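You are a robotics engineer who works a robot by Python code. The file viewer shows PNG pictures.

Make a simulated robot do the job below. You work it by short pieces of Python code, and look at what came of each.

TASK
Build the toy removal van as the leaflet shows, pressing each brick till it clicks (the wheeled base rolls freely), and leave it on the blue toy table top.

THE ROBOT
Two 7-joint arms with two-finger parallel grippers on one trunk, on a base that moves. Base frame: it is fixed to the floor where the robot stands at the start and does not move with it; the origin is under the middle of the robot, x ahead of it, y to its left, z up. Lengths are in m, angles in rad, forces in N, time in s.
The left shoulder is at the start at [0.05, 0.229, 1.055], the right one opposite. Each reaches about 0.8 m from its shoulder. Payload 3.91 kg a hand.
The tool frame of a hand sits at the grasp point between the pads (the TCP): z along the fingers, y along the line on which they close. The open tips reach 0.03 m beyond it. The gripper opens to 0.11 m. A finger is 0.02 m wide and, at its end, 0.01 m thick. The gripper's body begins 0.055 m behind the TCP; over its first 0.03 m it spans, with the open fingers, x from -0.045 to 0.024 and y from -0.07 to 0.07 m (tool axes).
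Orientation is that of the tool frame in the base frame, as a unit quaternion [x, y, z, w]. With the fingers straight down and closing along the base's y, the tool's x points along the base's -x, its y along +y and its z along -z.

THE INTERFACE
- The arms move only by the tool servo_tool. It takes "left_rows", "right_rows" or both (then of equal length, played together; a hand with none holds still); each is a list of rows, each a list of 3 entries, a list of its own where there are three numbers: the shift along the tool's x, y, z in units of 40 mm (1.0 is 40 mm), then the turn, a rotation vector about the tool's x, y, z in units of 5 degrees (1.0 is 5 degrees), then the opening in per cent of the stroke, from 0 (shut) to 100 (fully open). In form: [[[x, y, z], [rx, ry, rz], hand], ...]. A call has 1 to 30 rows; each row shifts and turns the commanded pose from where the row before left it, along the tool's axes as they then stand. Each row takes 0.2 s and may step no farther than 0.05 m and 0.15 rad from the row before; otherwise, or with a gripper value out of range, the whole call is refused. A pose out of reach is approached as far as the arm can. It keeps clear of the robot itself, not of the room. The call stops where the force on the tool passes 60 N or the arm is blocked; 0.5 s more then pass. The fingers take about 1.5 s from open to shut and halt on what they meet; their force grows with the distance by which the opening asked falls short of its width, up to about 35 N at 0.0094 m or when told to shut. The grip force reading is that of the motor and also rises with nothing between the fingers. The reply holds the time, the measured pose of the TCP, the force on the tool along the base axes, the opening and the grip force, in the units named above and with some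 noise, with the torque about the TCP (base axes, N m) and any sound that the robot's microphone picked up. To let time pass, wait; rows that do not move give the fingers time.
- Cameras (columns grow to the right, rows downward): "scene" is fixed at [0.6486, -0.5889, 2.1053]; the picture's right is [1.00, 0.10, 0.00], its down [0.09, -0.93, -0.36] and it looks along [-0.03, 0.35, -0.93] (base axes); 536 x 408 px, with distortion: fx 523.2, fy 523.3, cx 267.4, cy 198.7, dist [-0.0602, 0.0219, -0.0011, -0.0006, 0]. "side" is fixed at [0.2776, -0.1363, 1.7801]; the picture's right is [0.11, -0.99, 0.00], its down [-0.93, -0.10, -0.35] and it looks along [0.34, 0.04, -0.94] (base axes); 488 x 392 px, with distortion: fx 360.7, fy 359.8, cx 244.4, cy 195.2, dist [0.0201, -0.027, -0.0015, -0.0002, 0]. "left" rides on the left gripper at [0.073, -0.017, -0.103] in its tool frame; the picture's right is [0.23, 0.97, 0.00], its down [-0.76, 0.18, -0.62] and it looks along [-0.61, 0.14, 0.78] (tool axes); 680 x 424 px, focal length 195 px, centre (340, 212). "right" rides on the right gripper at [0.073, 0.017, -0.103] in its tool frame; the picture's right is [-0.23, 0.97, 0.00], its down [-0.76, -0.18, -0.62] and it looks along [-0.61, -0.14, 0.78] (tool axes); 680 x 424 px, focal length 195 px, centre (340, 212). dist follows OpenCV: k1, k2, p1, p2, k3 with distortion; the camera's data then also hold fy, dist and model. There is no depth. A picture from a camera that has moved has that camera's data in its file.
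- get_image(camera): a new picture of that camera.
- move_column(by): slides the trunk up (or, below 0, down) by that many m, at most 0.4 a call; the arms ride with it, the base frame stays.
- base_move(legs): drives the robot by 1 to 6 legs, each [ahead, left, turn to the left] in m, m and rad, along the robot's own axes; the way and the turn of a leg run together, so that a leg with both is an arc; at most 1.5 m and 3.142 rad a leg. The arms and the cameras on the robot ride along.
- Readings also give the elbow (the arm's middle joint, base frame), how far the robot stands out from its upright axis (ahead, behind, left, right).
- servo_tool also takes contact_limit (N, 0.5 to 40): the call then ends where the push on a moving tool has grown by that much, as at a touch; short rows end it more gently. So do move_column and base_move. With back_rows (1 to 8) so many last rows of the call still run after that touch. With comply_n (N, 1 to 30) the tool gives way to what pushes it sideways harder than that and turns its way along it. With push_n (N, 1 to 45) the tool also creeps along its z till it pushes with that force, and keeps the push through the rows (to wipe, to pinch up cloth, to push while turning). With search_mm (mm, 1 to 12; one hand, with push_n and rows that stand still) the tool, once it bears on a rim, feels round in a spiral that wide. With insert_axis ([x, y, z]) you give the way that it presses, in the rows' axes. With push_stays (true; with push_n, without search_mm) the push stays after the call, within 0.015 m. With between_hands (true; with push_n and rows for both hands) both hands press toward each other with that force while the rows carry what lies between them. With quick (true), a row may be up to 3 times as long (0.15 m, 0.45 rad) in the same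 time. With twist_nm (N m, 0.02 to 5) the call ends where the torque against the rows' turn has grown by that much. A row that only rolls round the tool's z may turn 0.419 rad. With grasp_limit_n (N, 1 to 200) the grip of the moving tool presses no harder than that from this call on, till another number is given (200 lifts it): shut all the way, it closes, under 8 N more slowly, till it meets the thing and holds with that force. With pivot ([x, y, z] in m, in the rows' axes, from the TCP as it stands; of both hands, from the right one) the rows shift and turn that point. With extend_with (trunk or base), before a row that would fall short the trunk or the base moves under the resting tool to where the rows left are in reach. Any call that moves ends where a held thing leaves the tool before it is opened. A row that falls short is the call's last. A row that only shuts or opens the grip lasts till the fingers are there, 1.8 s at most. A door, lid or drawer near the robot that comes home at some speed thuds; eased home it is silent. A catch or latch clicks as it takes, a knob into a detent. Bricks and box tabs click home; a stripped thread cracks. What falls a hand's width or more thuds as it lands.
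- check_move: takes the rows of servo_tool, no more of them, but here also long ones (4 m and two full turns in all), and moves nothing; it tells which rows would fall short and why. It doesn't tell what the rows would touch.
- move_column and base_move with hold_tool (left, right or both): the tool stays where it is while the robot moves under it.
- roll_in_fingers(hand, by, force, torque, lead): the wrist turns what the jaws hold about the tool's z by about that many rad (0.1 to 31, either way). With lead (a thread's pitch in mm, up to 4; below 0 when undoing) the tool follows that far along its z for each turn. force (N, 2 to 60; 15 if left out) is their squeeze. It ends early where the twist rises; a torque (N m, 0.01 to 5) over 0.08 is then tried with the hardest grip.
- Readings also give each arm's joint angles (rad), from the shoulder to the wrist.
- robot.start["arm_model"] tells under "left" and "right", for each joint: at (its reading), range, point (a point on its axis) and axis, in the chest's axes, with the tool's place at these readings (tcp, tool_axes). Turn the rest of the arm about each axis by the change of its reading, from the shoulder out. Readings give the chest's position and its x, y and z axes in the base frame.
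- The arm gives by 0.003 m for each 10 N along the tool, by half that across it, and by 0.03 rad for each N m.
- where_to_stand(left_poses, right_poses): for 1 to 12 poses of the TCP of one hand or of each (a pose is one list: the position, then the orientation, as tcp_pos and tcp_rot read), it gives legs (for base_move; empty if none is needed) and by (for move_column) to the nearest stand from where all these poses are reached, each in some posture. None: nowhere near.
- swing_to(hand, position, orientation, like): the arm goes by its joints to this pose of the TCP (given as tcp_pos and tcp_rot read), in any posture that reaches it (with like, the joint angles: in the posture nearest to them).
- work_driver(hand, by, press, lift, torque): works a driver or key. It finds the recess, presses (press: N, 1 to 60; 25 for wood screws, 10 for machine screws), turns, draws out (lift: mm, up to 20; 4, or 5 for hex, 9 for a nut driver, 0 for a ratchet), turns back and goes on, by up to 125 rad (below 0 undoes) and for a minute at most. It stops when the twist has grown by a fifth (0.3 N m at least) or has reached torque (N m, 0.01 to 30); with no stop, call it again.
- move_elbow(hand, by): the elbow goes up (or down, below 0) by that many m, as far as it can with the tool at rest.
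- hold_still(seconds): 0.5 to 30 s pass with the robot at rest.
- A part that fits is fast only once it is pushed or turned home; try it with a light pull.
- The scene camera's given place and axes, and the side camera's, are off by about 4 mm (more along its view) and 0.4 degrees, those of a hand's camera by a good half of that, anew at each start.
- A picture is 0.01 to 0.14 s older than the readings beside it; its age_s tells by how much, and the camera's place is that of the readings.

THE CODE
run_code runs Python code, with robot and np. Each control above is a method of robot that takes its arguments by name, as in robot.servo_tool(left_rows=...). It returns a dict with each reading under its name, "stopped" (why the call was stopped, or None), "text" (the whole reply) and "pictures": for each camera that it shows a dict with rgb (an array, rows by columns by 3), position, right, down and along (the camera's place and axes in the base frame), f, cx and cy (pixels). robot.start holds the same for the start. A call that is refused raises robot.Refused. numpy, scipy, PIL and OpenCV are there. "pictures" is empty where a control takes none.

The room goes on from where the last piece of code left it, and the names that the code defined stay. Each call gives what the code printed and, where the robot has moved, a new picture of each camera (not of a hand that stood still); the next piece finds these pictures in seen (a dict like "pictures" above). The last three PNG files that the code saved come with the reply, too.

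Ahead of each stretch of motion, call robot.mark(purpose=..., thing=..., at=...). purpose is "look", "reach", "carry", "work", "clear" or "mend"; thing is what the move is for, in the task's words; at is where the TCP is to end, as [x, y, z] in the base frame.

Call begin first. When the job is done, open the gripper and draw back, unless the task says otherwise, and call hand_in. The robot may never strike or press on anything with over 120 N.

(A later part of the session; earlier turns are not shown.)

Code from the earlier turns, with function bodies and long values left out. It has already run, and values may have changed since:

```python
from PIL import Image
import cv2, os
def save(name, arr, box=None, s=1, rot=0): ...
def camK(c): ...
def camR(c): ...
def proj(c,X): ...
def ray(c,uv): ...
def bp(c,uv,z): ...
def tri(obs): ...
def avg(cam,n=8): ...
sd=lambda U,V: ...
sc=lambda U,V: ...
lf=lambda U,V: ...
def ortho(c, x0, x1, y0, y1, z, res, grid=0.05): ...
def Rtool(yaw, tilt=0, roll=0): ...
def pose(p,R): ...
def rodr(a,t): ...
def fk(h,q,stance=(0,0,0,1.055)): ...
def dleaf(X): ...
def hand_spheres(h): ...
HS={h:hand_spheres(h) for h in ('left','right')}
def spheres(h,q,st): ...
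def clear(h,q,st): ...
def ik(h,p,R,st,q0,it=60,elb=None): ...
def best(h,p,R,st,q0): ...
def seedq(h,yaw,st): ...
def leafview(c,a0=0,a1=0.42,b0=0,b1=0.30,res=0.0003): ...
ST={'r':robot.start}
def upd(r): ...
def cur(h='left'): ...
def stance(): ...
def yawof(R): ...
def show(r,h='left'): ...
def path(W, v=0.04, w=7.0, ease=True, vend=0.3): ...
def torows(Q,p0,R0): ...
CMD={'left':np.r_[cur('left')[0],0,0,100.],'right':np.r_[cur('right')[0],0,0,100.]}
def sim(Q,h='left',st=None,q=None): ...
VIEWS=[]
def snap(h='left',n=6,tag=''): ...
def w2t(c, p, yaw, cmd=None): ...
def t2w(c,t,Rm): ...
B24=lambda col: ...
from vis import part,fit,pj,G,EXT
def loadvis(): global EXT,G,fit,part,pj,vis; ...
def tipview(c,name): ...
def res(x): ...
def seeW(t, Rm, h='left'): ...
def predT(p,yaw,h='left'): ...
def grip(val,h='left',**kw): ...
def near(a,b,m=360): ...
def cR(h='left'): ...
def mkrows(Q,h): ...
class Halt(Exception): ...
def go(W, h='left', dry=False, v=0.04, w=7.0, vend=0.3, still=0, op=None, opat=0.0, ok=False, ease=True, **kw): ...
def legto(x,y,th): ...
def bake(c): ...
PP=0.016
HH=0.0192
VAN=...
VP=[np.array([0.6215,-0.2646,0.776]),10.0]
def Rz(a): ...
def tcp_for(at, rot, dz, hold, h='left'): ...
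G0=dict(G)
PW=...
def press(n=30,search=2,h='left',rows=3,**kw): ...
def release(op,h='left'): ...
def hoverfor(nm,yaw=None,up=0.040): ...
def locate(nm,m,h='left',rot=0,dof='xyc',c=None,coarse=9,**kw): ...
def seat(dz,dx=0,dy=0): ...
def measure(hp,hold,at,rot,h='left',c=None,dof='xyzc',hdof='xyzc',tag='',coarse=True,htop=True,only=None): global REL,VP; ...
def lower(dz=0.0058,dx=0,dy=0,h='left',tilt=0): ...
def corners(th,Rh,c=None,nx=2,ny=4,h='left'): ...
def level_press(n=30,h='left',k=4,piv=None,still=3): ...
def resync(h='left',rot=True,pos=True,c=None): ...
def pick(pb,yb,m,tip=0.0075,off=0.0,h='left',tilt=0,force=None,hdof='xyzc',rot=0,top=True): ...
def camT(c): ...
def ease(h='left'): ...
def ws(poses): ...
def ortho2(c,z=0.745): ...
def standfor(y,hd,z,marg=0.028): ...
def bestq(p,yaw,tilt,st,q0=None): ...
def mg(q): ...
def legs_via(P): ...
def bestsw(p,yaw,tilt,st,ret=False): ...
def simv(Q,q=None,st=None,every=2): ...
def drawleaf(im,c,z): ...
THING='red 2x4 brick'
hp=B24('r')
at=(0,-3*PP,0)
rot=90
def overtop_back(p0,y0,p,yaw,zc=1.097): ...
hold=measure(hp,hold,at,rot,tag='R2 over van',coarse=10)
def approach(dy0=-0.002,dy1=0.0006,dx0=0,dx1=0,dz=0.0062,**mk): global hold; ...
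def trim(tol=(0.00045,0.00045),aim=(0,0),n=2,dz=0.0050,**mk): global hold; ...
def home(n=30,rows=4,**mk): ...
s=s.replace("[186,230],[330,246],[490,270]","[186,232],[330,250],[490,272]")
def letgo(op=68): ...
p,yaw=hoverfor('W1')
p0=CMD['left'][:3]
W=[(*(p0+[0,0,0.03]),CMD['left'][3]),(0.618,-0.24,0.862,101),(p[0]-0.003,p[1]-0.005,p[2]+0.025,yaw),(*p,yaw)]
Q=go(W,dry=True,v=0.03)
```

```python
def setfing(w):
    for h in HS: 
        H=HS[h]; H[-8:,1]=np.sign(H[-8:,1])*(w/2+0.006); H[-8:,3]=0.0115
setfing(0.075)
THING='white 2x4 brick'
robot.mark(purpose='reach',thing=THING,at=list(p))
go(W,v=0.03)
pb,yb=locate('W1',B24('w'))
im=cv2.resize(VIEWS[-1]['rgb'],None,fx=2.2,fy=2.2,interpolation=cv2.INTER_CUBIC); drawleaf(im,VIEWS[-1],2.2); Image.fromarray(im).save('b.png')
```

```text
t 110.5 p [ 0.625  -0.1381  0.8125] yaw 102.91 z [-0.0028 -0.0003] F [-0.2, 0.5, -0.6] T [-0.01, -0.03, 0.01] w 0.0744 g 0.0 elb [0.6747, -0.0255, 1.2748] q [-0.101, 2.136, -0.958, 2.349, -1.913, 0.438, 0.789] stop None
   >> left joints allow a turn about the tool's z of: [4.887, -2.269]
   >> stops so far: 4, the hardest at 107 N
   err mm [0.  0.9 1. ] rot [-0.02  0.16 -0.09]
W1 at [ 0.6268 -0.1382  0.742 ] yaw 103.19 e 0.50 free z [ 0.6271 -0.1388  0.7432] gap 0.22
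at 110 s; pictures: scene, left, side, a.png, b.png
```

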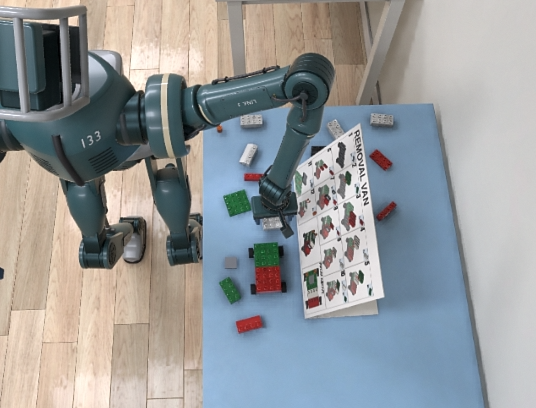

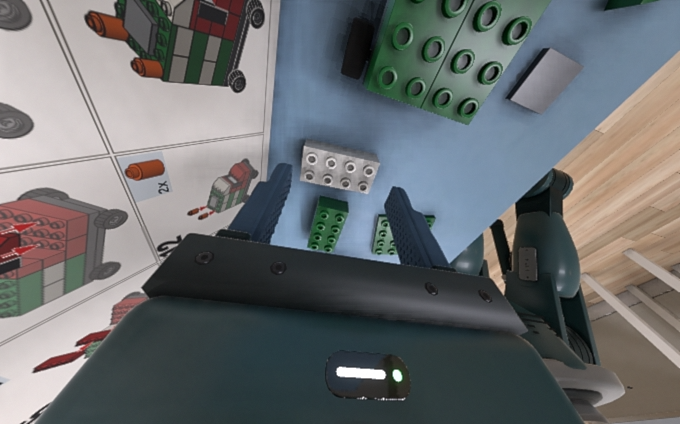

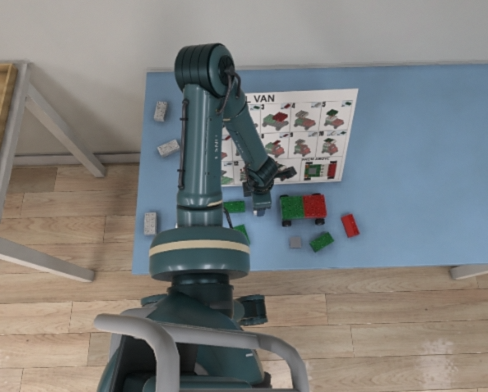

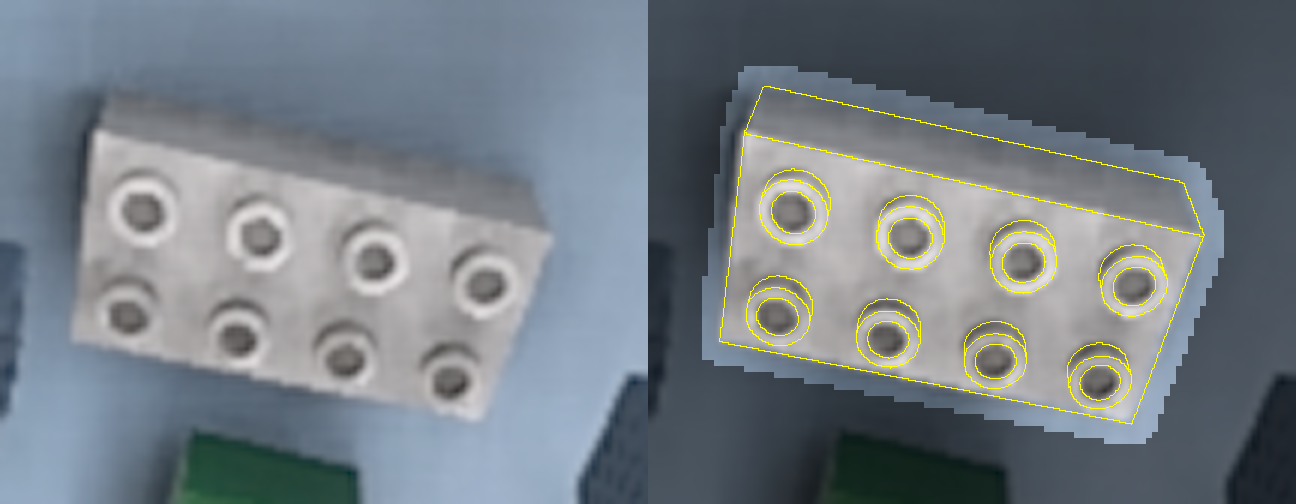

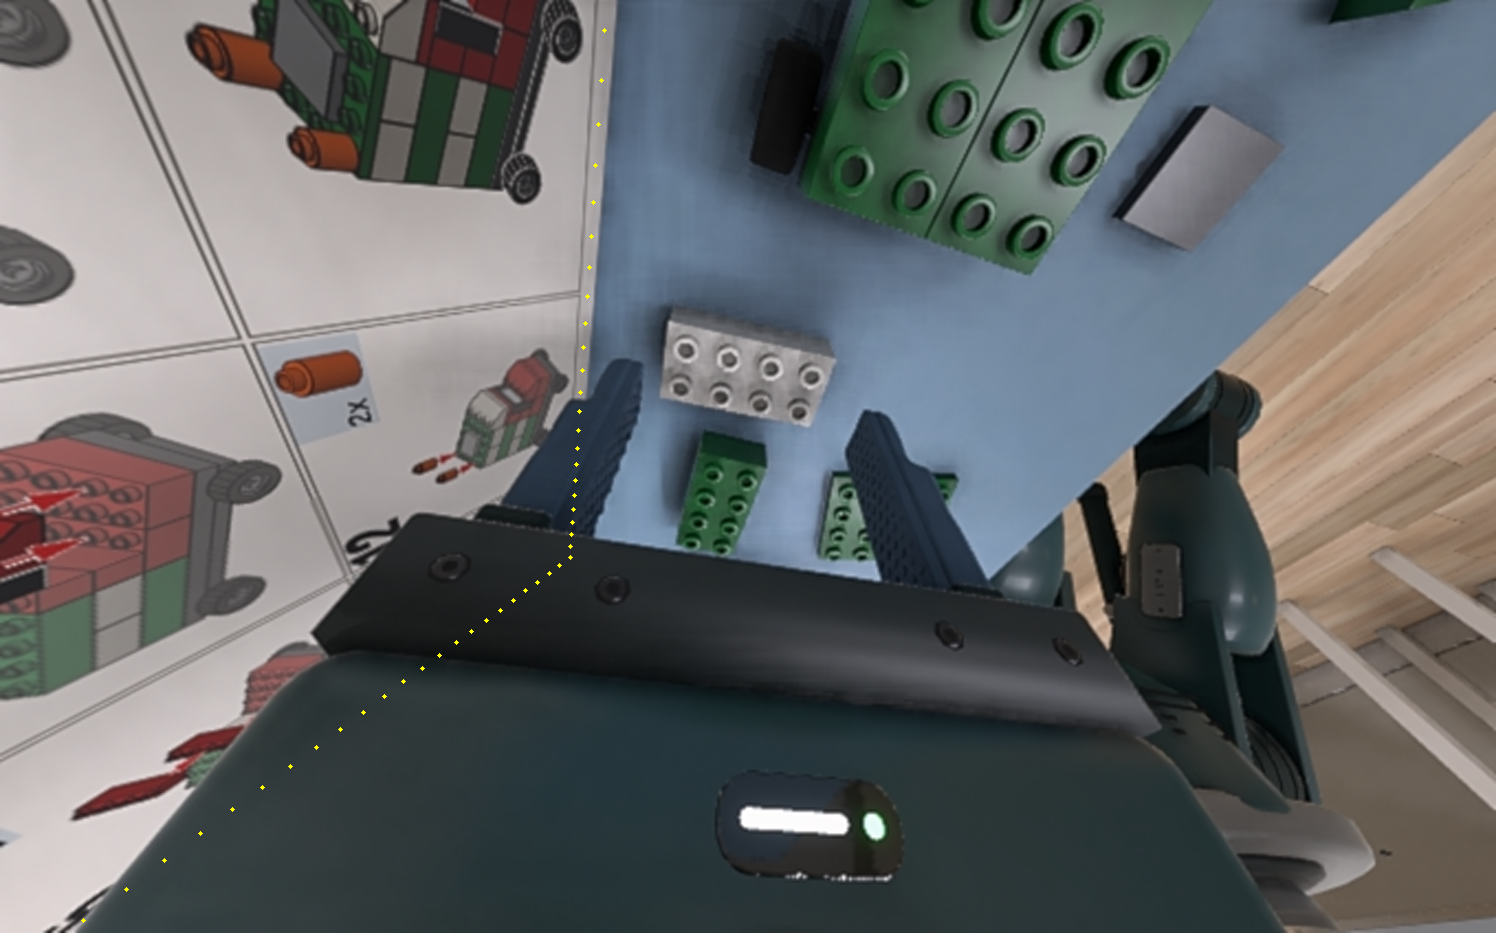

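```python
hp=B24('w'); hold=pick(pb+[0,0,0.0005],yb,hp,tip=0.0065)
at=(0,3*PP,HH); rot=90
p,yaw=seat(0.014); p0=CMD['left'][:3]
W=[(p0[0]-0.002,p0[1],p0[2]+0.04,CMD['left'][3]),(0.618,-0.165,p[2]+0.017,101.5),(p[0],p[1]+0.004,p[2]+0.012,yaw),(*p,yaw)]
robot.mark(purpose='carry',thing=THING,at=list(p))
go(W,v=0.03)
hold=measure(hp,hold,at,rot,tag='W1 over van',coarse=9)
```

```text
t 112.3 p [ 0.6251 -0.138   0.7767] yaw 103.24 z [0. 0.] F [0.2, 0.8, 0.7] T [-0.02, 0.01, 0.02] w 0.0744 g 0.0 elb [0.6942, -0.0204, 1.2366] q [-0.12, 1.988, -0.963, 2.279, -2.061, 0.494, 0.883] stop None
   >> left joints allow a turn about the tool's z of: [4.887, -2.269]
   >> stops so far: 4, the hardest at 107 N
   err mm [-1.71  0.21 -0.82] rot [-0.   -0.    0.04]
t 113.3 p [ 0.625  -0.1379  0.7766] yaw 103.24 z [0. 0.] F [0.2, 0.0, 0.2] T [-0.01, 0.03, 0.0] w 0.0624 g 34.6 elb [0.6941, -0.0204, 1.2357] q [-0.12, 1.988, -0.963, 2.279, -2.061, 0.496, 0.883] stop None
   >> left joints allow a turn about the tool's z of: [4.887, -2.269]
   >> stops so far: 4, the hardest at 107 N
held [ 0.19  0.17 33.67] [103.18   0.     0.  ] e 0.46
t 115.1 p [ 0.6127 -0.2235  0.8407] yaw 99.66 z [-0.0043  0.0011] F [-0.5, 1.3, -0.4] T [0.02, -0.01, 0.01] w 0.0624 g 35.2 elb [0.6683, -0.0664, 1.2808] q [-0.305, 2.166, -0.49, 2.267, -1.562, 0.588, 0.644] stop None
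   >> left joints allow a turn about the tool's z of: [3.665, -2.793]
   >> stops so far: 4, the hardest at 107 N
   err mm [-1.03 -0.63 -1.89] rot [0.06 0.25 0.04]
van [ 0.6218 -0.2699  0.7771] [9.57 0.   0.  ] moved [0.22 0.46 1.36] e 0.63
held [ 0.18  0.21 33.72] e 0.59  off its seat (van axes, mm) [-0.35 -0.41 12.59] angles [0.03 0.   0.  ]
at 115 s; pictures: scene, left, side, a.png, b.png
```

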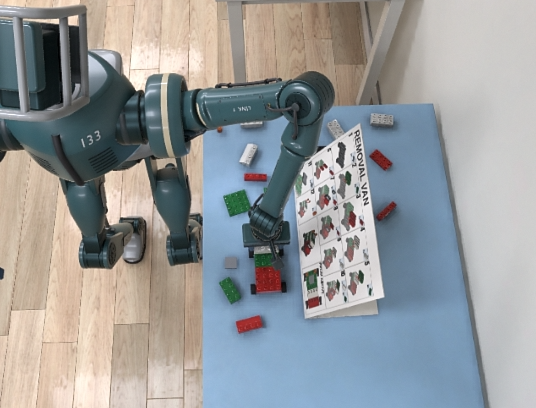

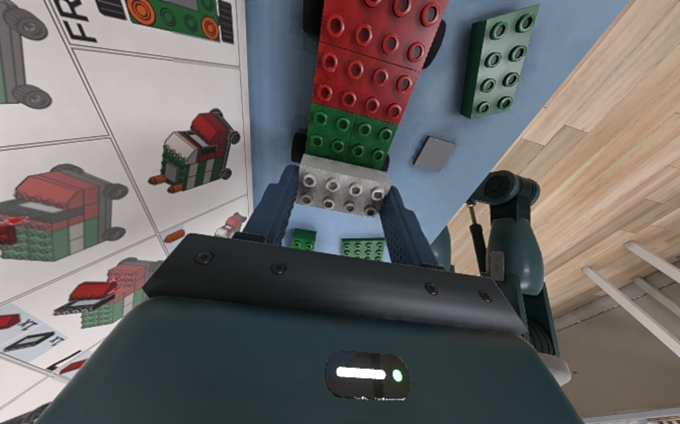

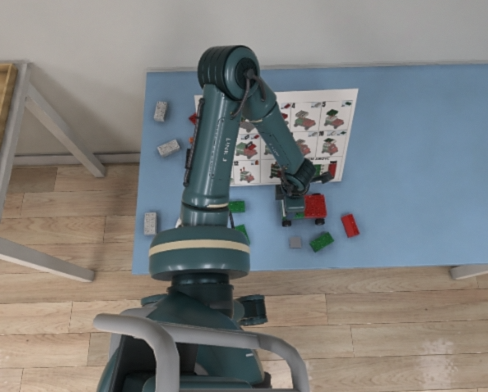

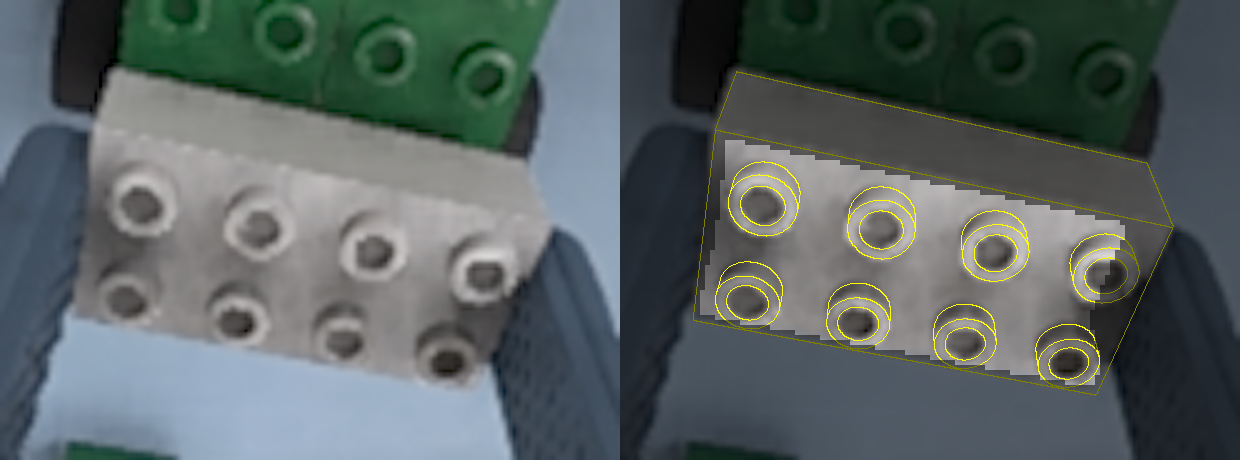

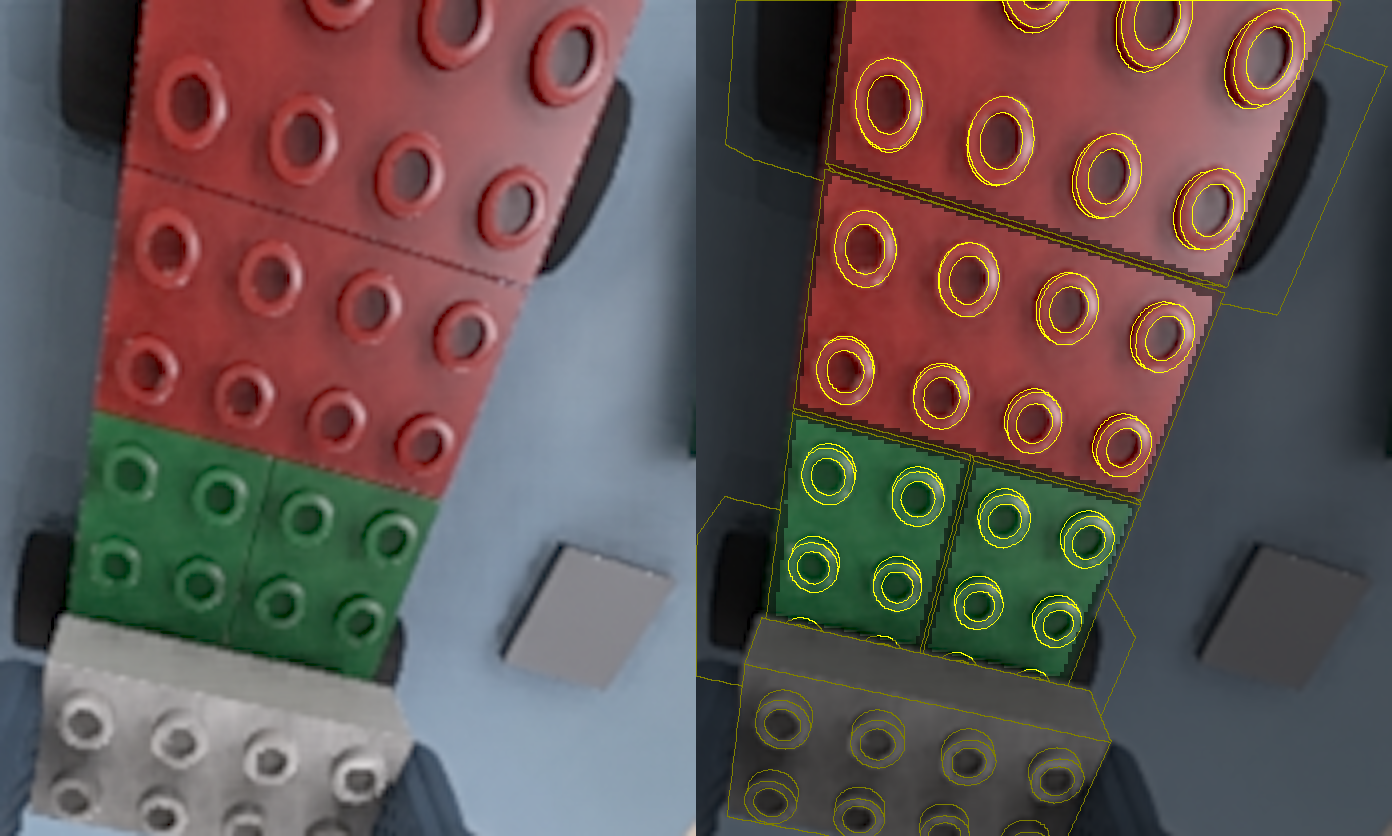

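```python
c=VIEWS[-1]
_=measure(hp,hold,at,rot,c=c,coarse=False,dof='xyzabc')
_=measure(hp,hold,at,rot,c=c,coarse=False,only=VAN[5:7])
approach(0,0,dz=0.0056,only=VAN[5:8])
if trim(tol=(0.0004,0.0004),n=3,only=VAN[5:8]): ok=home(only=VAN[5:8])
```

```text
van [ 0.6217 -0.2701  0.777 ] [ 9.59  0.35 -0.28] moved [-0.12 -0.12 -0.1 ] e 0.63
held [ 0.16  0.23 33.77] e 0.59  off its seat (van axes, mm) [-0.41 -0.45 12.87] angles [ 0.02 -0.28 -0.35]
van [ 0.6218 -0.27    0.777 ] [9.48 0.   0.  ] moved [0.09 0.09 0.02] e 0.62
held [ 0.16  0.23 33.77] e 0.59  off its seat (van axes, mm) [-0.41 -0.36 12.62] angles [0.13 0.   0.  ]
t 116.2 p [ 0.6131 -0.2235  0.8345] yaw 99.66 z [-0.0041 -0.0018] F [-0.4, 0.4, -0.2] T [0.0, 0.02, -0.02] w 0.0624 g 34.8 elb [0.676, -0.0689, 1.2755] q [-0.33, 2.149, -0.48, 2.255, -1.585, 0.588, 0.658] stop None
   >> left joints allow a turn about the tool's z of: [3.665, -2.269]
   >> stops so far: 4, the hardest at 107 N
   err mm [-0.95 -1.08 -1.02] rot [-0.1   0.24  0.16]
van [ 0.621  -0.2688  0.7759] [9.44 0.   0.  ] moved [-0.78  1.17 -1.07] e 0.61
held [ 0.15  0.22 33.77] e 0.58  off its seat (van axes, mm) [ 0.53 -1.25  6.63] angles [0.06 0.   0.  ]
t 116.6 p [ 0.6126 -0.2216  0.8344] yaw 99.66 z [-0.0041 -0.0018] F [-0.1, 0.3, 0.3] T [0.02, 0.03, 0.01] w 0.0624 g 35.0 elb [0.6751, -0.0649, 1.2739] q [-0.325, 2.15, -0.49, 2.26, -1.592, 0.583, 0.661] stop None
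   >> left joints allow a turn about the tool's z of: [3.665, -2.269]
   >> stops so far: 4, the hardest at 107 N
   err mm [-0.72 -0.33 -0.09] rot [-0.1   0.24  0.16]
van [ 0.6203 -0.2698  0.775 ] [9.47 0.   0.  ] moved [-0.66 -0.98 -0.94] e 0.63
held [ 0.15  0.22 33.77] e 0.57  off its seat (van axes, mm) [0.85 0.86 6.54] angles [0.04 0.   0.  ]
t 117.2 p [ 0.6122 -0.2224  0.8331] yaw 99.66 z [-0.0041 -0.0018] F [0.4, 0.5, 0.4] T [-0.04, -0.03, 0.02] w 0.0624 g 35.4 elb [0.6766, -0.0699, 1.2747] q [-0.333, 2.145, -0.48, 2.258, -1.6, 0.585, 0.67] stop None
   >> left joints allow a turn about the tool's z of: [3.665, -2.269]
   >> stops so far: 4, the hardest at 107 N
   err mm [-0.43 -0.14 -0.45] rot [-0.1   0.24  0.16]
van [ 0.6203 -0.2697  0.7754] [9.46 0.   0.  ] moved [-0.03  0.12  0.38] e 0.63
held [ 0.15  0.22 33.77] e 0.57  off its seat (van axes, mm) [-0.   -0.12  5.22] angles [0.07 0.   0.  ]
t 118.2 p [ 0.6124 -0.2241  0.8277] yaw 99.66 z [ 0.0015 -0.0013] F [2.4, 0.0, 26.7] T [0.06, 0.04, 0.0] w 0.0624 g 35.0 elb [0.6817, -0.0677, 1.2688] q [-0.361, 2.124, -0.459, 2.244, -1.634, 0.59, 0.693] stop None
   >> left joints allow a turn about the tool's z of: [3.665, -2.269]
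   >> heard: click
   >> stops so far: 4, the hardest at 107 N
   moved mm [ 0.2 -1.7 -5.4] [1.47, 0.23, 15.51]
van [ 0.6205 -0.2714  0.7751] [9.51 0.   0.  ] moved [ 0.19 -1.77 -0.24] e 0.63
held [ 0.15  0.22 33.74] e 0.56  off its seat (van axes, mm) [ 0.06 -0.05  0.08] angles [0.01 0.   0.  ]
CLICK
at 118 s; pictures: scene, left, side, a.png, b.png
```

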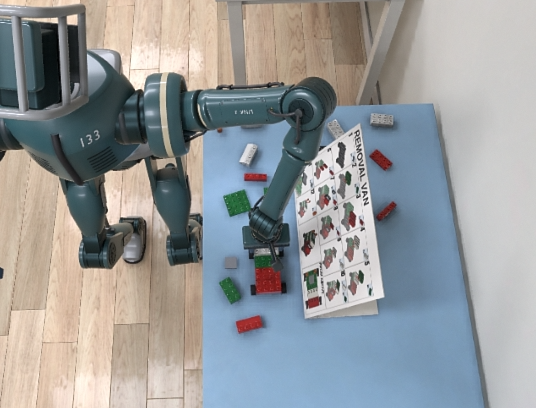

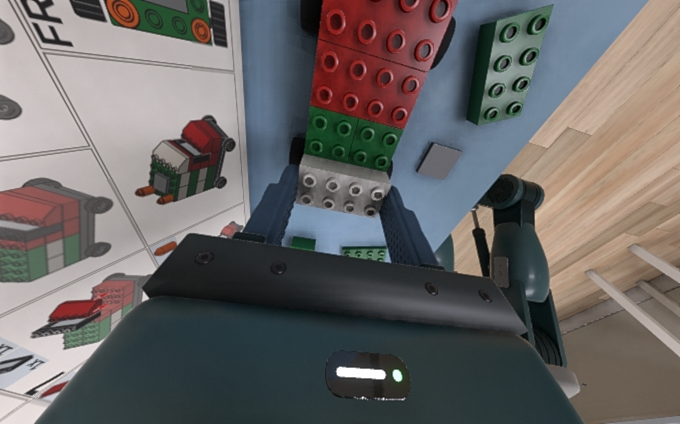

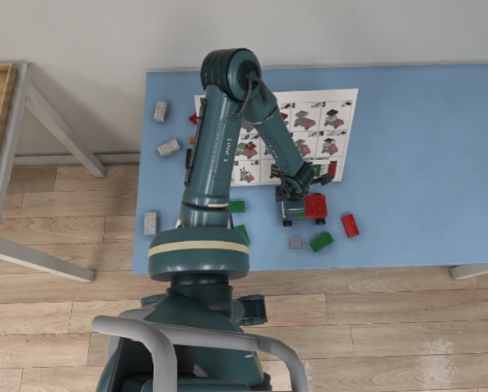

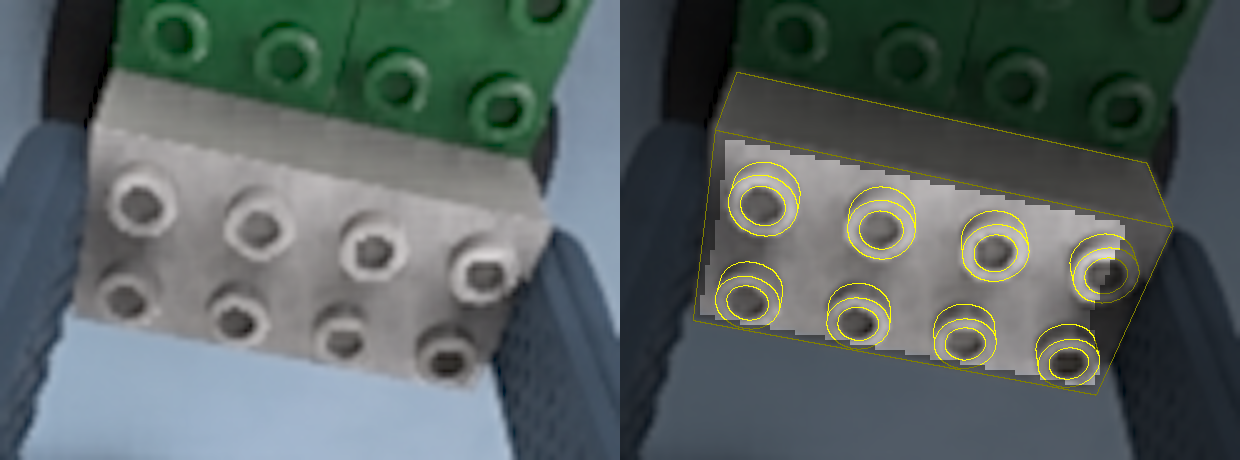

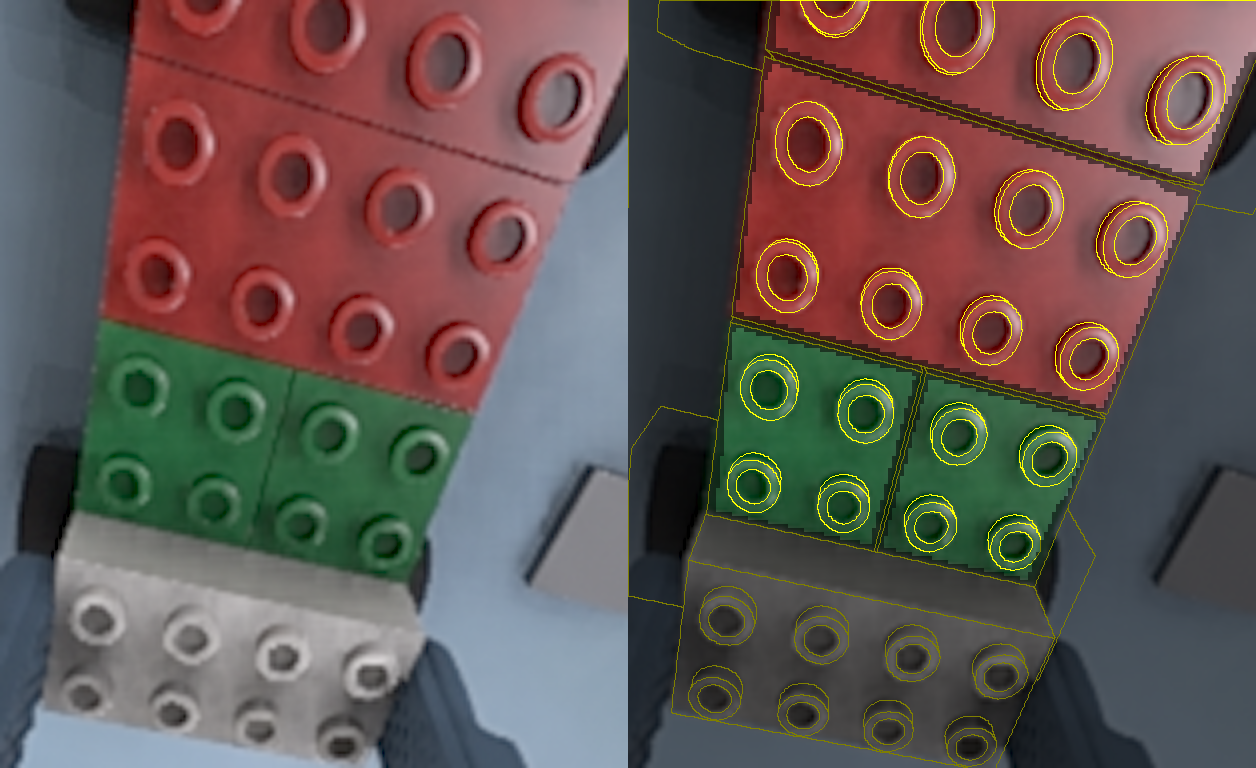

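```python
letgo(72)
def trim(tol=(0.00045,0.00045),aim=(0,0),n=3,dz=0.0052,**mk):
    global hold,VP
    L=[VP[0].copy()]
    for i in range(n+1):
        if abs(REL[0]-aim[0])<tol[0] and abs(REL[1]-aim[1])<tol[1]: return True
        if i==n: return False
        keep=VP[0].copy(); VP[0]=np.mean(L[-3:],0)
        p,yaw=seat(dz,*aim); yaw=near(yaw,CMD['left'][3]); 
        if abs(yaw-CMD['left'][3])<0.25: yaw=CMD['left'][3]
        robot.mark(purpose='carry',thing=THING,at=list(p))
        go([(*p,yaw)],v=0.002,ease=False)
        hold=measure(hp,hold,at,rot,tag=THING+' trim',coarse=3,**mk); L.append(VP[0].copy())
p,yaw=hoverfor('W3'); p0=CMD['left'][:3]
W=[(*(p0+[0,0,0.03]),CMD['left'][3]),(0.635,-0.10,0.89,99),(0.66,0.08,0.895,96),(0.755,0.2,0.88,93),(p[0]-0.01,p[1],p[2]+0.025,yaw),(*p,yaw)]
Q=go(W,dry=True); simv(np.vstack([Q,Q[-1]-[0,0,0.034,0,0,0]]))
```

```text
t 119.1 p [ 0.6134 -0.2221  0.8285] yaw 99.66 z [0. 0.] F [-0.6, 0.3, 0.9] T [-0.07, -0.12, -0.06] w 0.0624 g 34.9 elb [0.6786, -0.0709, 1.2679] q [-0.349, 2.131, -0.473, 2.255, -1.637, 0.586, 0.695] stop None
   >> left joints allow a turn about the tool's z of: [3.665, -2.269]
   >> stops so far: 4, the hardest at 107 N
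   moved mm [1.  2.  0.8] [-0.05, -0.16, 8.91]
t 119.7 p [ 0.6134 -0.2221  0.8271] yaw 99.66 z [0. 0.] F [0.4, -0.1, -0.1] T [0.03, 0.0, -0.03] w 0.0794 g 0.0 elb [0.6792, -0.0703, 1.2675] q [-0.354, 2.128, -0.471, 2.255, -1.644, 0.586, 0.702] stop None
   >> left joints allow a turn about the tool's z of: [3.665, -2.269]
   >> stops so far: 4, the hardest at 107 N
19 rows; model (np.float64(0.032), 9, np.float64(0.0301), array([ 1.27,  2.01, -2.55,  0.73, -0.38,  1.01, -1.89]))
left hand would fall short: row 8 (row 8: joint 2 at its end (1 is at the shoulder); short by 0.042 m and 0.017 rad; another posture of the arm reaches the last pose; with extend_with the robot looks for a place from which the rows are in reach)
0 [ 0.613 -0.222  0.827 99.498] q [-0.35  2.13 -0.47  2.25 -1.63  0.59  0.69] elb [ 0.679 -0.069  1.267] cl 0.059 e 0.0000
2 [ 0.617 -0.204  0.873 99.44 ] q [-0.12  2.27 -0.64  2.33 -1.43  0.58  0.5 ] elb [ 0.652 -0.04   1.312] cl 0.076 e 0.0000
4 [ 0.63  -0.128  0.888 99.148] q [ 0.12  2.41 -1.04  2.44 -1.37  0.46  0.22] elb [0.619 0.01  1.345] cl 0.062 e 0.0000
6 [ 6.4100e-01 -5.0000e-02  8.9200e-01  9.8469e+01] q [ 0.3   2.52 -1.43  2.46 -1.31  0.4  -0.16] elb [0.587 0.059 1.357] cl 0.044 e 0.0000
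8 [6.5000e-01 2.8000e-02 8.9400e-01 9.7081e+01] q [ 0.35  2.55 -1.75  2.4  -1.    0.31 -0.78] elb [0.578 0.076 1.356] cl 0.032 e 0.0272
10 [ 0.669  0.104  0.894 95.527] q [ 0.35  2.55 -1.99  2.23 -0.39  0.31 -1.62] elb [0.576 0.08  1.355] cl 0.055 e 0.0229
12 [ 0.711  0.17   0.888 94.172] q [ 0.47  2.53 -2.14  1.95 -0.26  0.46 -1.88] elb [0.574 0.11  1.339] cl 0.056 e 0.0000
14 [ 0.778  0.204  0.876 92.41 ] q [ 0.61  2.4  -2.18  1.62 -0.25  0.63 -1.92] elb [0.603 0.126 1.298] cl 0.057 e 0.0000
16 [ 0.854  0.211  0.86  90.602] q [ 0.74  2.2  -2.24  1.23 -0.23  0.81 -1.93] elb [0.641 0.123 1.243] cl 0.088 e 0.0000
18 [ 0.91   0.213  0.828 89.815] q [ 1.05  1.99 -2.51  0.81 -0.17  0.97 -1.97] elb [0.672 0.111 1.17 ] cl 0.109 e 0.0000
20 [ 0.915  0.213  0.778 89.815] q [ 1.62  2.07 -2.55  0.63 -0.76  1.06 -1.81] elb [0.657 0.138 1.103] cl 0.100 e 0.0000
at 120 s; pictures: scene, left, side
```

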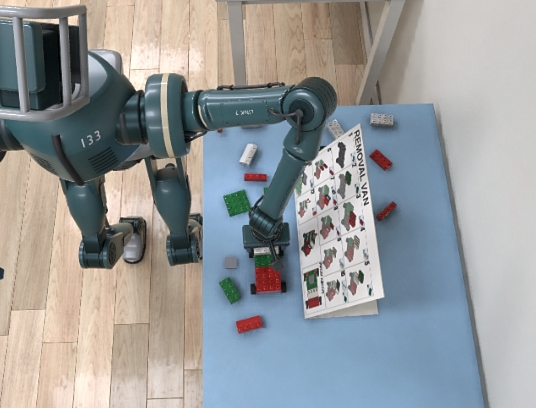

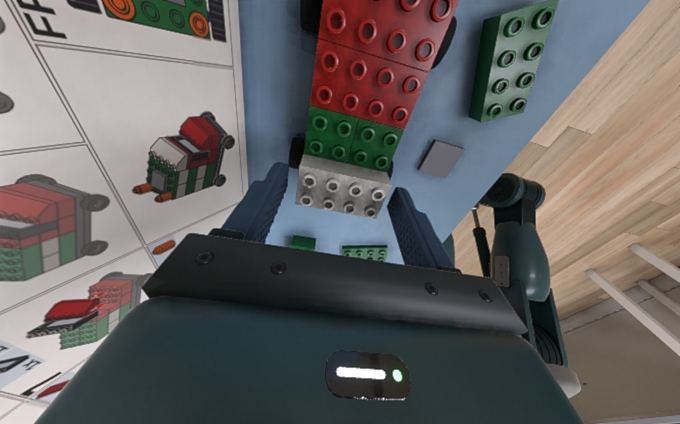

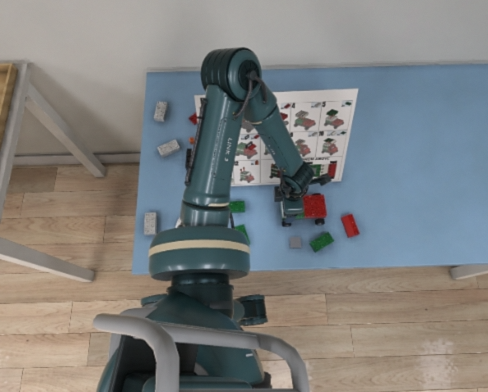

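```python
W=[(*(p0+[0,0,0.04]),CMD['left'][3]),(0.675,-0.22,1.02,98),(0.79,-0.13,1.088,96),(0.875,0.02,1.07,94),(0.90,0.16,0.96,91),(p[0],p[1]-0.002,p[2]+0.03,yaw),(*p,yaw)]
Q=go(W,dry=True); simv(np.vstack([Q,Q[-1]-[0,0,0.034,0,0,0]]))
```

```text
24 rows; model (np.float64(0.027), 16, np.float64(0.0), array([ 1.58,  2.17, -2.21,  0.73, -1.08,  1.16, -1.7 ]))
every row is in reach
0 [ 0.613 -0.222  0.827 99.498] q [-0.35  2.13 -0.47  2.25 -1.63  0.59  0.69] elb [ 0.679 -0.069  1.267] cl 0.059 e 0.0000
2 [ 0.614 -0.222  0.883 99.471] q [-0.13  2.27 -0.55  2.31 -1.36  0.63  0.48] elb [ 0.652 -0.044  1.313] cl 0.086 e 0.0000
4 [ 0.637 -0.221  0.959 98.882] q [ 0.15  2.36 -0.61  2.26 -1.05  0.85  0.17] elb [0.624 0.011 1.339] cl 0.104 e 0.0000
6 [ 0.68  -0.219  1.025 97.9  ] q [ 0.3   2.4  -0.62  2.09 -0.9   1.09 -0.06] elb [0.61  0.044 1.343] cl 0.100 e 0.0000
8 [ 0.735 -0.184  1.068 96.955] q [ 0.43  2.43 -0.73  1.91 -0.86  1.26 -0.3 ] elb [0.602 0.073 1.337] cl 0.069 e 0.0000
10 [ 0.789 -0.131  1.088 96.012] q [ 0.54  2.43 -0.87  1.74 -0.88  1.37 -0.54] elb [0.599 0.097 1.326] cl 0.048 e 0.0000
12 [ 8.3500e-01 -6.6000e-02  1.0840e+00  9.5135e+01] q [ 0.64  2.42 -1.04  1.58 -0.92  1.41 -0.77] elb [0.6   0.117 1.309] cl 0.056 e 0.0000
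14 [8.7000e-01 4.0000e-03 1.0730e+00 9.4249e+01] q [ 0.74  2.41 -1.2   1.42 -0.95  1.44 -0.99] elb [0.601 0.135 1.291] cl 0.032 e 0.0000
16 [8.8600e-01 7.5000e-02 1.0440e+00 9.2937e+01] q [ 0.87  2.41 -1.38  1.31 -0.99  1.42 -1.19] elb [0.599 0.155 1.27 ] cl 0.027 e 0.0000
18 [ 0.895  0.134  0.992 91.604] q [ 1.    2.38 -1.59  1.21 -1.03  1.35 -1.36] elb [0.602 0.171 1.239] cl 0.076 e 0.0000
20 [ 0.906  0.18   0.929 90.531] q [ 1.17  2.31 -1.8   1.05 -1.06  1.27 -1.51] elb [0.615 0.176 1.197] cl 0.102 e 0.0000
22 [ 0.915  0.209  0.857 89.845] q [ 1.41  2.21 -2.05  0.84 -1.07  1.21 -1.65] elb [0.633 0.169 1.145] cl 0.127 e 0.0000
24 [ 0.915  0.213  0.812 89.815] q [ 1.58  2.17 -2.21  0.73 -1.08  1.16 -1.7 ] elb [0.641 0.161 1.112] cl 0.117 e 0.0000
25 [ 0.915  0.213  0.778 89.815] q [ 1.74  2.14 -2.35  0.63 -1.09  1.14 -1.74] elb [0.646 0.151 1.086] cl 0.107 e 0.0000
at 120 s; pictures: scene, side
```

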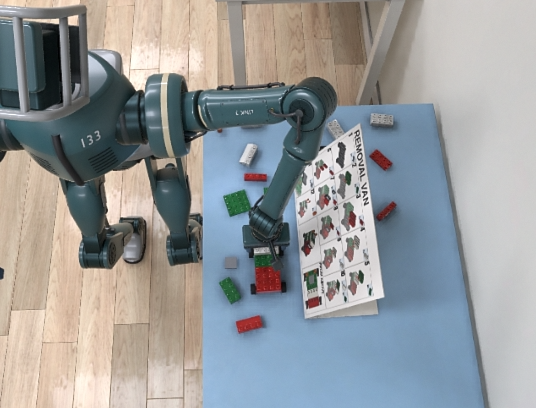

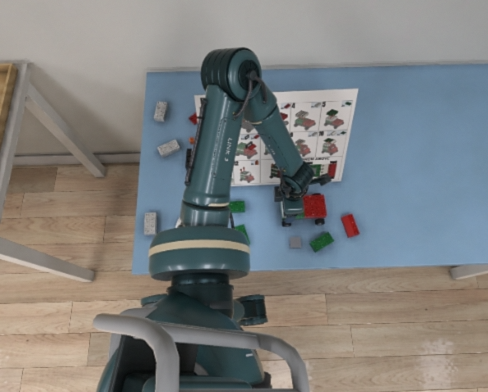

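```python
W=[(*(p0+[0,0,0.04]),CMD['left'][3]),(0.675,-0.22,1.02,98),(0.79,-0.13,1.092,96),(0.885,0.02,1.085,94),(0.91,0.16,0.97,91),(p[0],p[1]-0.002,p[2]+0.03,yaw),(*p,yaw)]
Q=go(W,dry=True)
robot.mark(purpose='reach',thing=THING,at=list(p))
go(W)
pb,yb=locate('W3',B24('w'))
```

```text
25 rows; model (np.float64(0.045), 16, np.float64(0.0), array([ 1.59,  2.17, -2.21,  0.73, -1.08,  1.16, -1.7 ]))
every row is in reach
t 125.2 p [0.914  0.2132 0.8115] yaw 89.68 z [-0.0028  0.    ] F [0.1, -0.4, -0.3] T [-0.03, 0.01, -0.01] w 0.0794 g 0.0 elb [0.6392, 0.161, 1.1015] q [1.649, 2.187, -2.161, 0.712, -1.185, 1.204, -1.691] stop None
   >> left joints allow a turn about the tool's z of: [1.222, -4.887]
   >> stops so far: 4, the hardest at 107 N
   err mm [-1.25  0.13  0.  ] rot [ 0.    0.16 -0.14]
W3 at [0.9149 0.2143 0.7427] yaw 90.04 e 0.48 free z [0.915  0.214  0.7433] gap 0.29
at 125 s; pictures: scene, left, side, a.png
```

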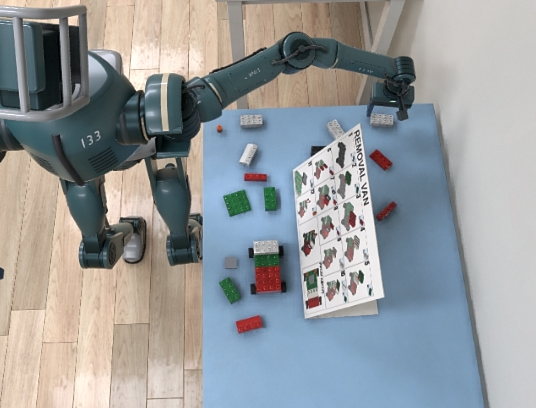

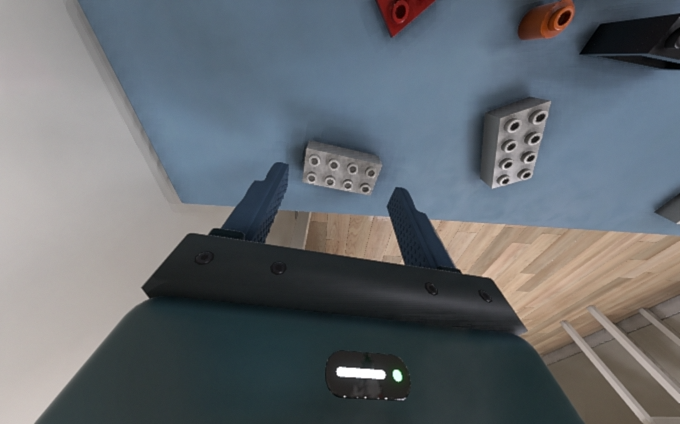

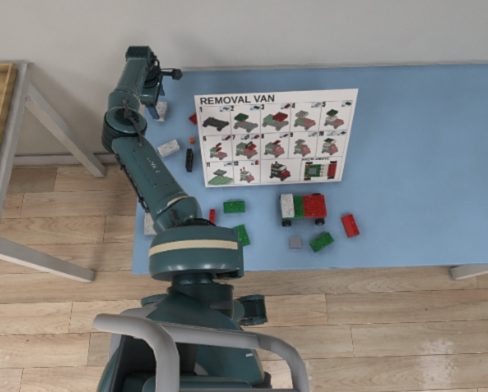

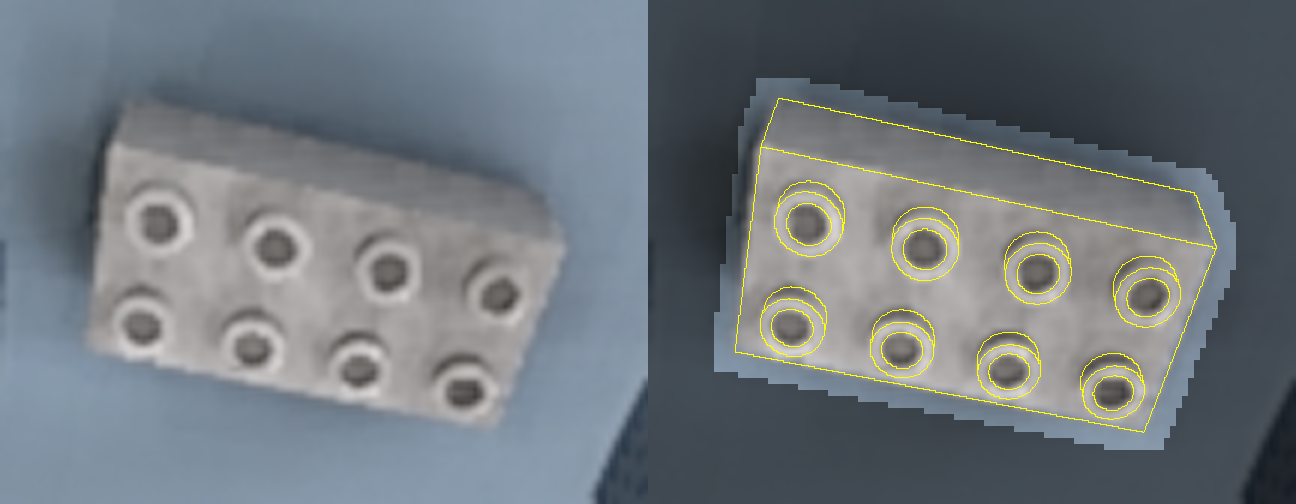

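```python
hp=B24('w'); hold=pick(pb+[0,0,0.0003],yb,hp,tip=0.0065)
at=(0,PP,HH); rot=90
VP[0]=np.array([0.6205,-0.2695,0.7755])
p,yaw=seat(0.016,0,-0.008); p0=CMD['left'][:3]
W=[(p0[0],p0[1],p0[2]+0.05,90),(0.91,0.16,0.975,91),(0.885,0.02,1.09,94),(0.79,-0.13,1.097,96),(0.675,-0.235,1.02,98),(p[0]+0.004,p[1],p[2]+0.045,yaw),(*p,yaw)]
Q=go(W,dry=True); simv(Q)
```

```text
t 126.9 p [0.9149 0.2143 0.7783] yaw 90.24 z [-0.0042 -0.0014] F [-0.3, 0.0, -0.6] T [0.05, 0.01, 0.0] w 0.0794 g 0.1 elb [0.6416, 0.1519, 1.0791] q [1.801, 2.161, -2.285, 0.609, -1.199, 1.178, -1.731] stop None
   >> left joints allow a turn about the tool's z of: [1.222, -4.712]
   >> stops so far: 4, the hardest at 107 N
   err mm [-0.04  0.01  0.27] rot [-0.08  0.24  0.2 ]
t 128.0 p [0.9149 0.2148 0.7785] yaw 90.24 z [-0.0042 -0.0014] F [0.3, 0.2, -0.2] T [0.01, 0.03, 0.04] w 0.0624 g 34.9 elb [0.6416, 0.1519, 1.0791] q [1.801, 2.161, -2.285, 0.607, -1.199, 1.176, -1.733] stop None
   >> left joints allow a turn about the tool's z of: [1.222, -4.712]
   >> stops so far: 4, the hardest at 107 N
held [ 2.01  0.34 35.99] [90.06  0.    0.  ] e 0.57
25 rows; model (np.float64(0.047), 9, np.float64(0.0), array([-0.36,  2.1 , -0.31,  2.17, -1.48,  0.72,  0.58]))
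every row is in reach
0 [ 0.915  0.214  0.778 90.038] q [ 1.78  2.17 -2.28  0.63 -1.2   1.17 -1.72] elb [0.642 0.154 1.079] cl 0.110 e 0.0000
2 [ 0.915  0.214  0.835 90.003] q [ 1.54  2.21 -2.08  0.78 -1.16  1.22 -1.66] elb [0.633 0.17  1.121] cl 0.127 e 0.0000
4 [ 0.913  0.194  0.912 90.37 ] q [ 1.29  2.28 -1.83  0.95 -1.13  1.3  -1.56] elb [0.621 0.177 1.173] cl 0.112 e 0.0000
6 [ 0.91   0.156  0.982 91.089] q [ 1.1   2.33 -1.61  1.08 -1.1   1.4  -1.43] elb [0.612 0.173 1.215] cl 0.094 e 0.0000
8 [ 0.902  0.104  1.042 92.255] q [ 0.95  2.36 -1.4   1.18 -1.06  1.48 -1.29] elb [0.607 0.16  1.249] cl 0.057 e 0.0000
10 [8.9000e-01 3.9000e-02 1.0860e+00 9.3661e+01] q [ 0.82  2.37 -1.21  1.27 -1.02  1.54 -1.1 ] elb [0.607 0.142 1.275] cl 0.052 e 0.0000
12 [ 8.6000e-01 -3.4000e-02  1.0940e+00  9.4764e+01] q [ 0.72  2.38 -1.06  1.45 -0.98  1.51 -0.87] elb [0.607 0.127 1.291] cl 0.054 e 0.0000
14 [ 0.815 -0.1    1.097 95.566] q [ 0.64  2.4  -0.92  1.64 -0.94  1.46 -0.63] elb [0.604 0.114 1.307] cl 0.059 e 0.0000
16 [ 0.763 -0.16   1.091 96.474] q [ 0.55  2.39 -0.76  1.8  -0.91  1.4  -0.39] elb [0.606 0.094 1.319] cl 0.061 e 0.0000
18 [ 0.711 -0.209  1.057 97.323] q [ 0.42  2.36 -0.63  1.97 -0.93  1.27 -0.14] elb [0.618 0.066 1.324] cl 0.088 e 0.0000
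20 [ 0.663 -0.242  1.002 98.315] q [ 0.25  2.29 -0.53  2.11 -1.01  1.09  0.1 ] elb [0.635 0.028 1.322] cl 0.106 e 0.0000
22 [ 0.632 -0.257  0.931 99.291] q [-0.01  2.21 -0.44  2.19 -1.19  0.89  0.35] elb [ 0.657 -0.02   1.304] cl 0.099 e 0.0000
24 [ 0.62  -0.26   0.864 99.485] q [-0.28  2.13 -0.35  2.18 -1.42  0.75  0.54] elb [ 0.677 -0.06   1.272] cl 0.077 e 0.0000
25 [ 0.619 -0.26   0.847 99.485] q [-0.36  2.1  -0.31  2.17 -1.48  0.72  0.58] elb [ 0.682 -0.069  1.26 ] cl 0.069 e 0.0000
at 128 s; pictures: scene, left, side, a.png
```

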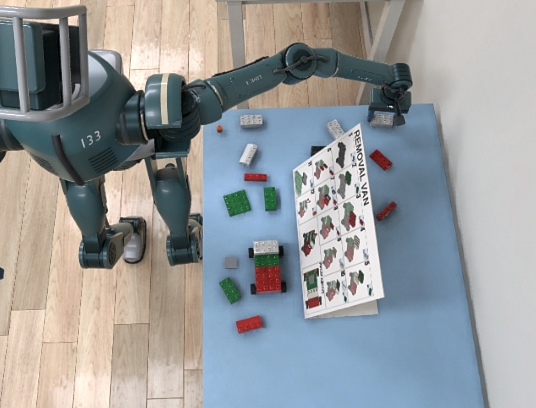

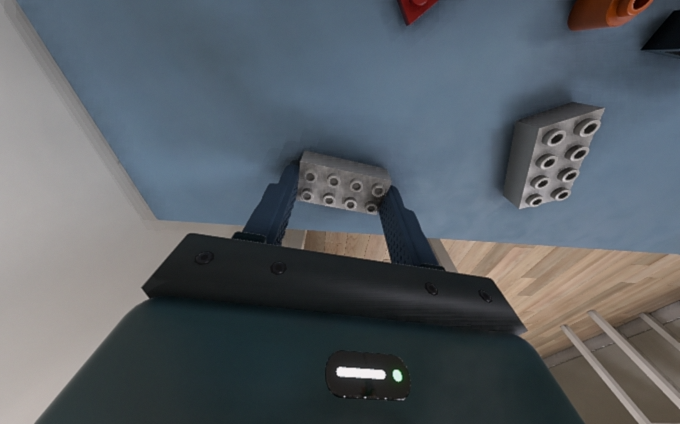

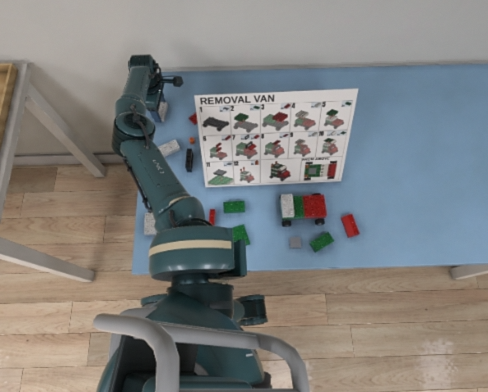

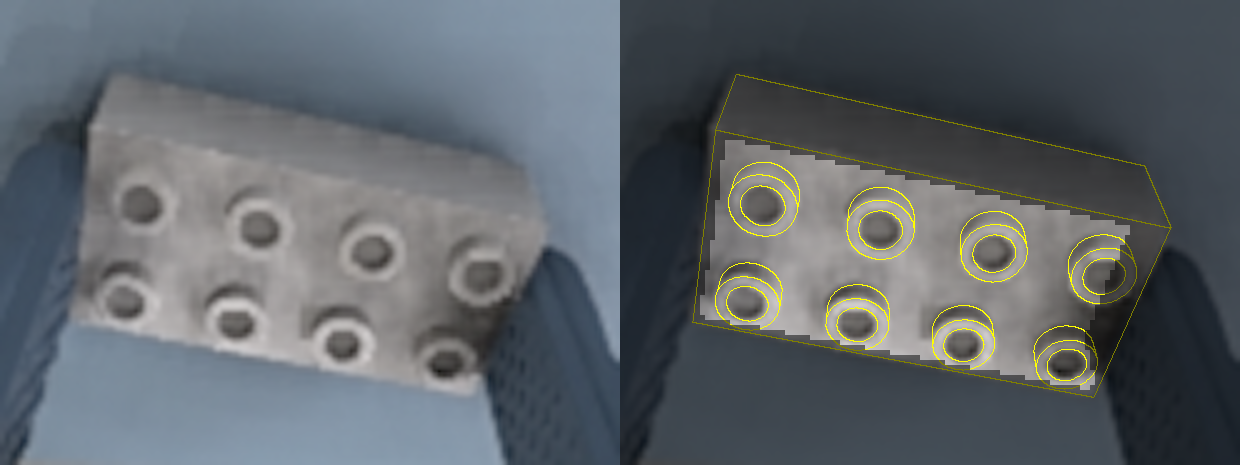

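```python
robot.mark(purpose='carry',thing=THING,at=list(p))
go(W)
hold=measure(hp,hold,at,rot,tag='W3 over van',coarse=10)
```

```text
t 133.4 p [ 0.6192 -0.2601  0.8481] yaw 99.82 z [0. 0.] F [0.1, -0.2, 0.2] T [0.0, 0.01, -0.02] w 0.0624 g 35.3 elb [0.6971, -0.0398, 1.2259] q [-0.23, 1.939, -0.34, 2.173, -1.58, 0.895, 0.6] stop None
   >> left joints allow a turn about the tool's z of: [3.491, -2.793]
   >> stops so far: 4, the hardest at 107 N
   err mm [ 0.01 -0.53  1.41] rot [-0.   -0.    0.33]
van [ 0.6199 -0.2701  0.7737] [9.29 0.   0.  ] moved [-0.61 -0.64 -1.8 ] e 0.59
held [ 2.13  0.3  35.83] e 0.63  off its seat (van axes, mm) [ 0.72 -7.59 17.97] angles [0.09 0.   0.  ]
at 133 s; pictures: scene, left, side, a.png, b.png
```

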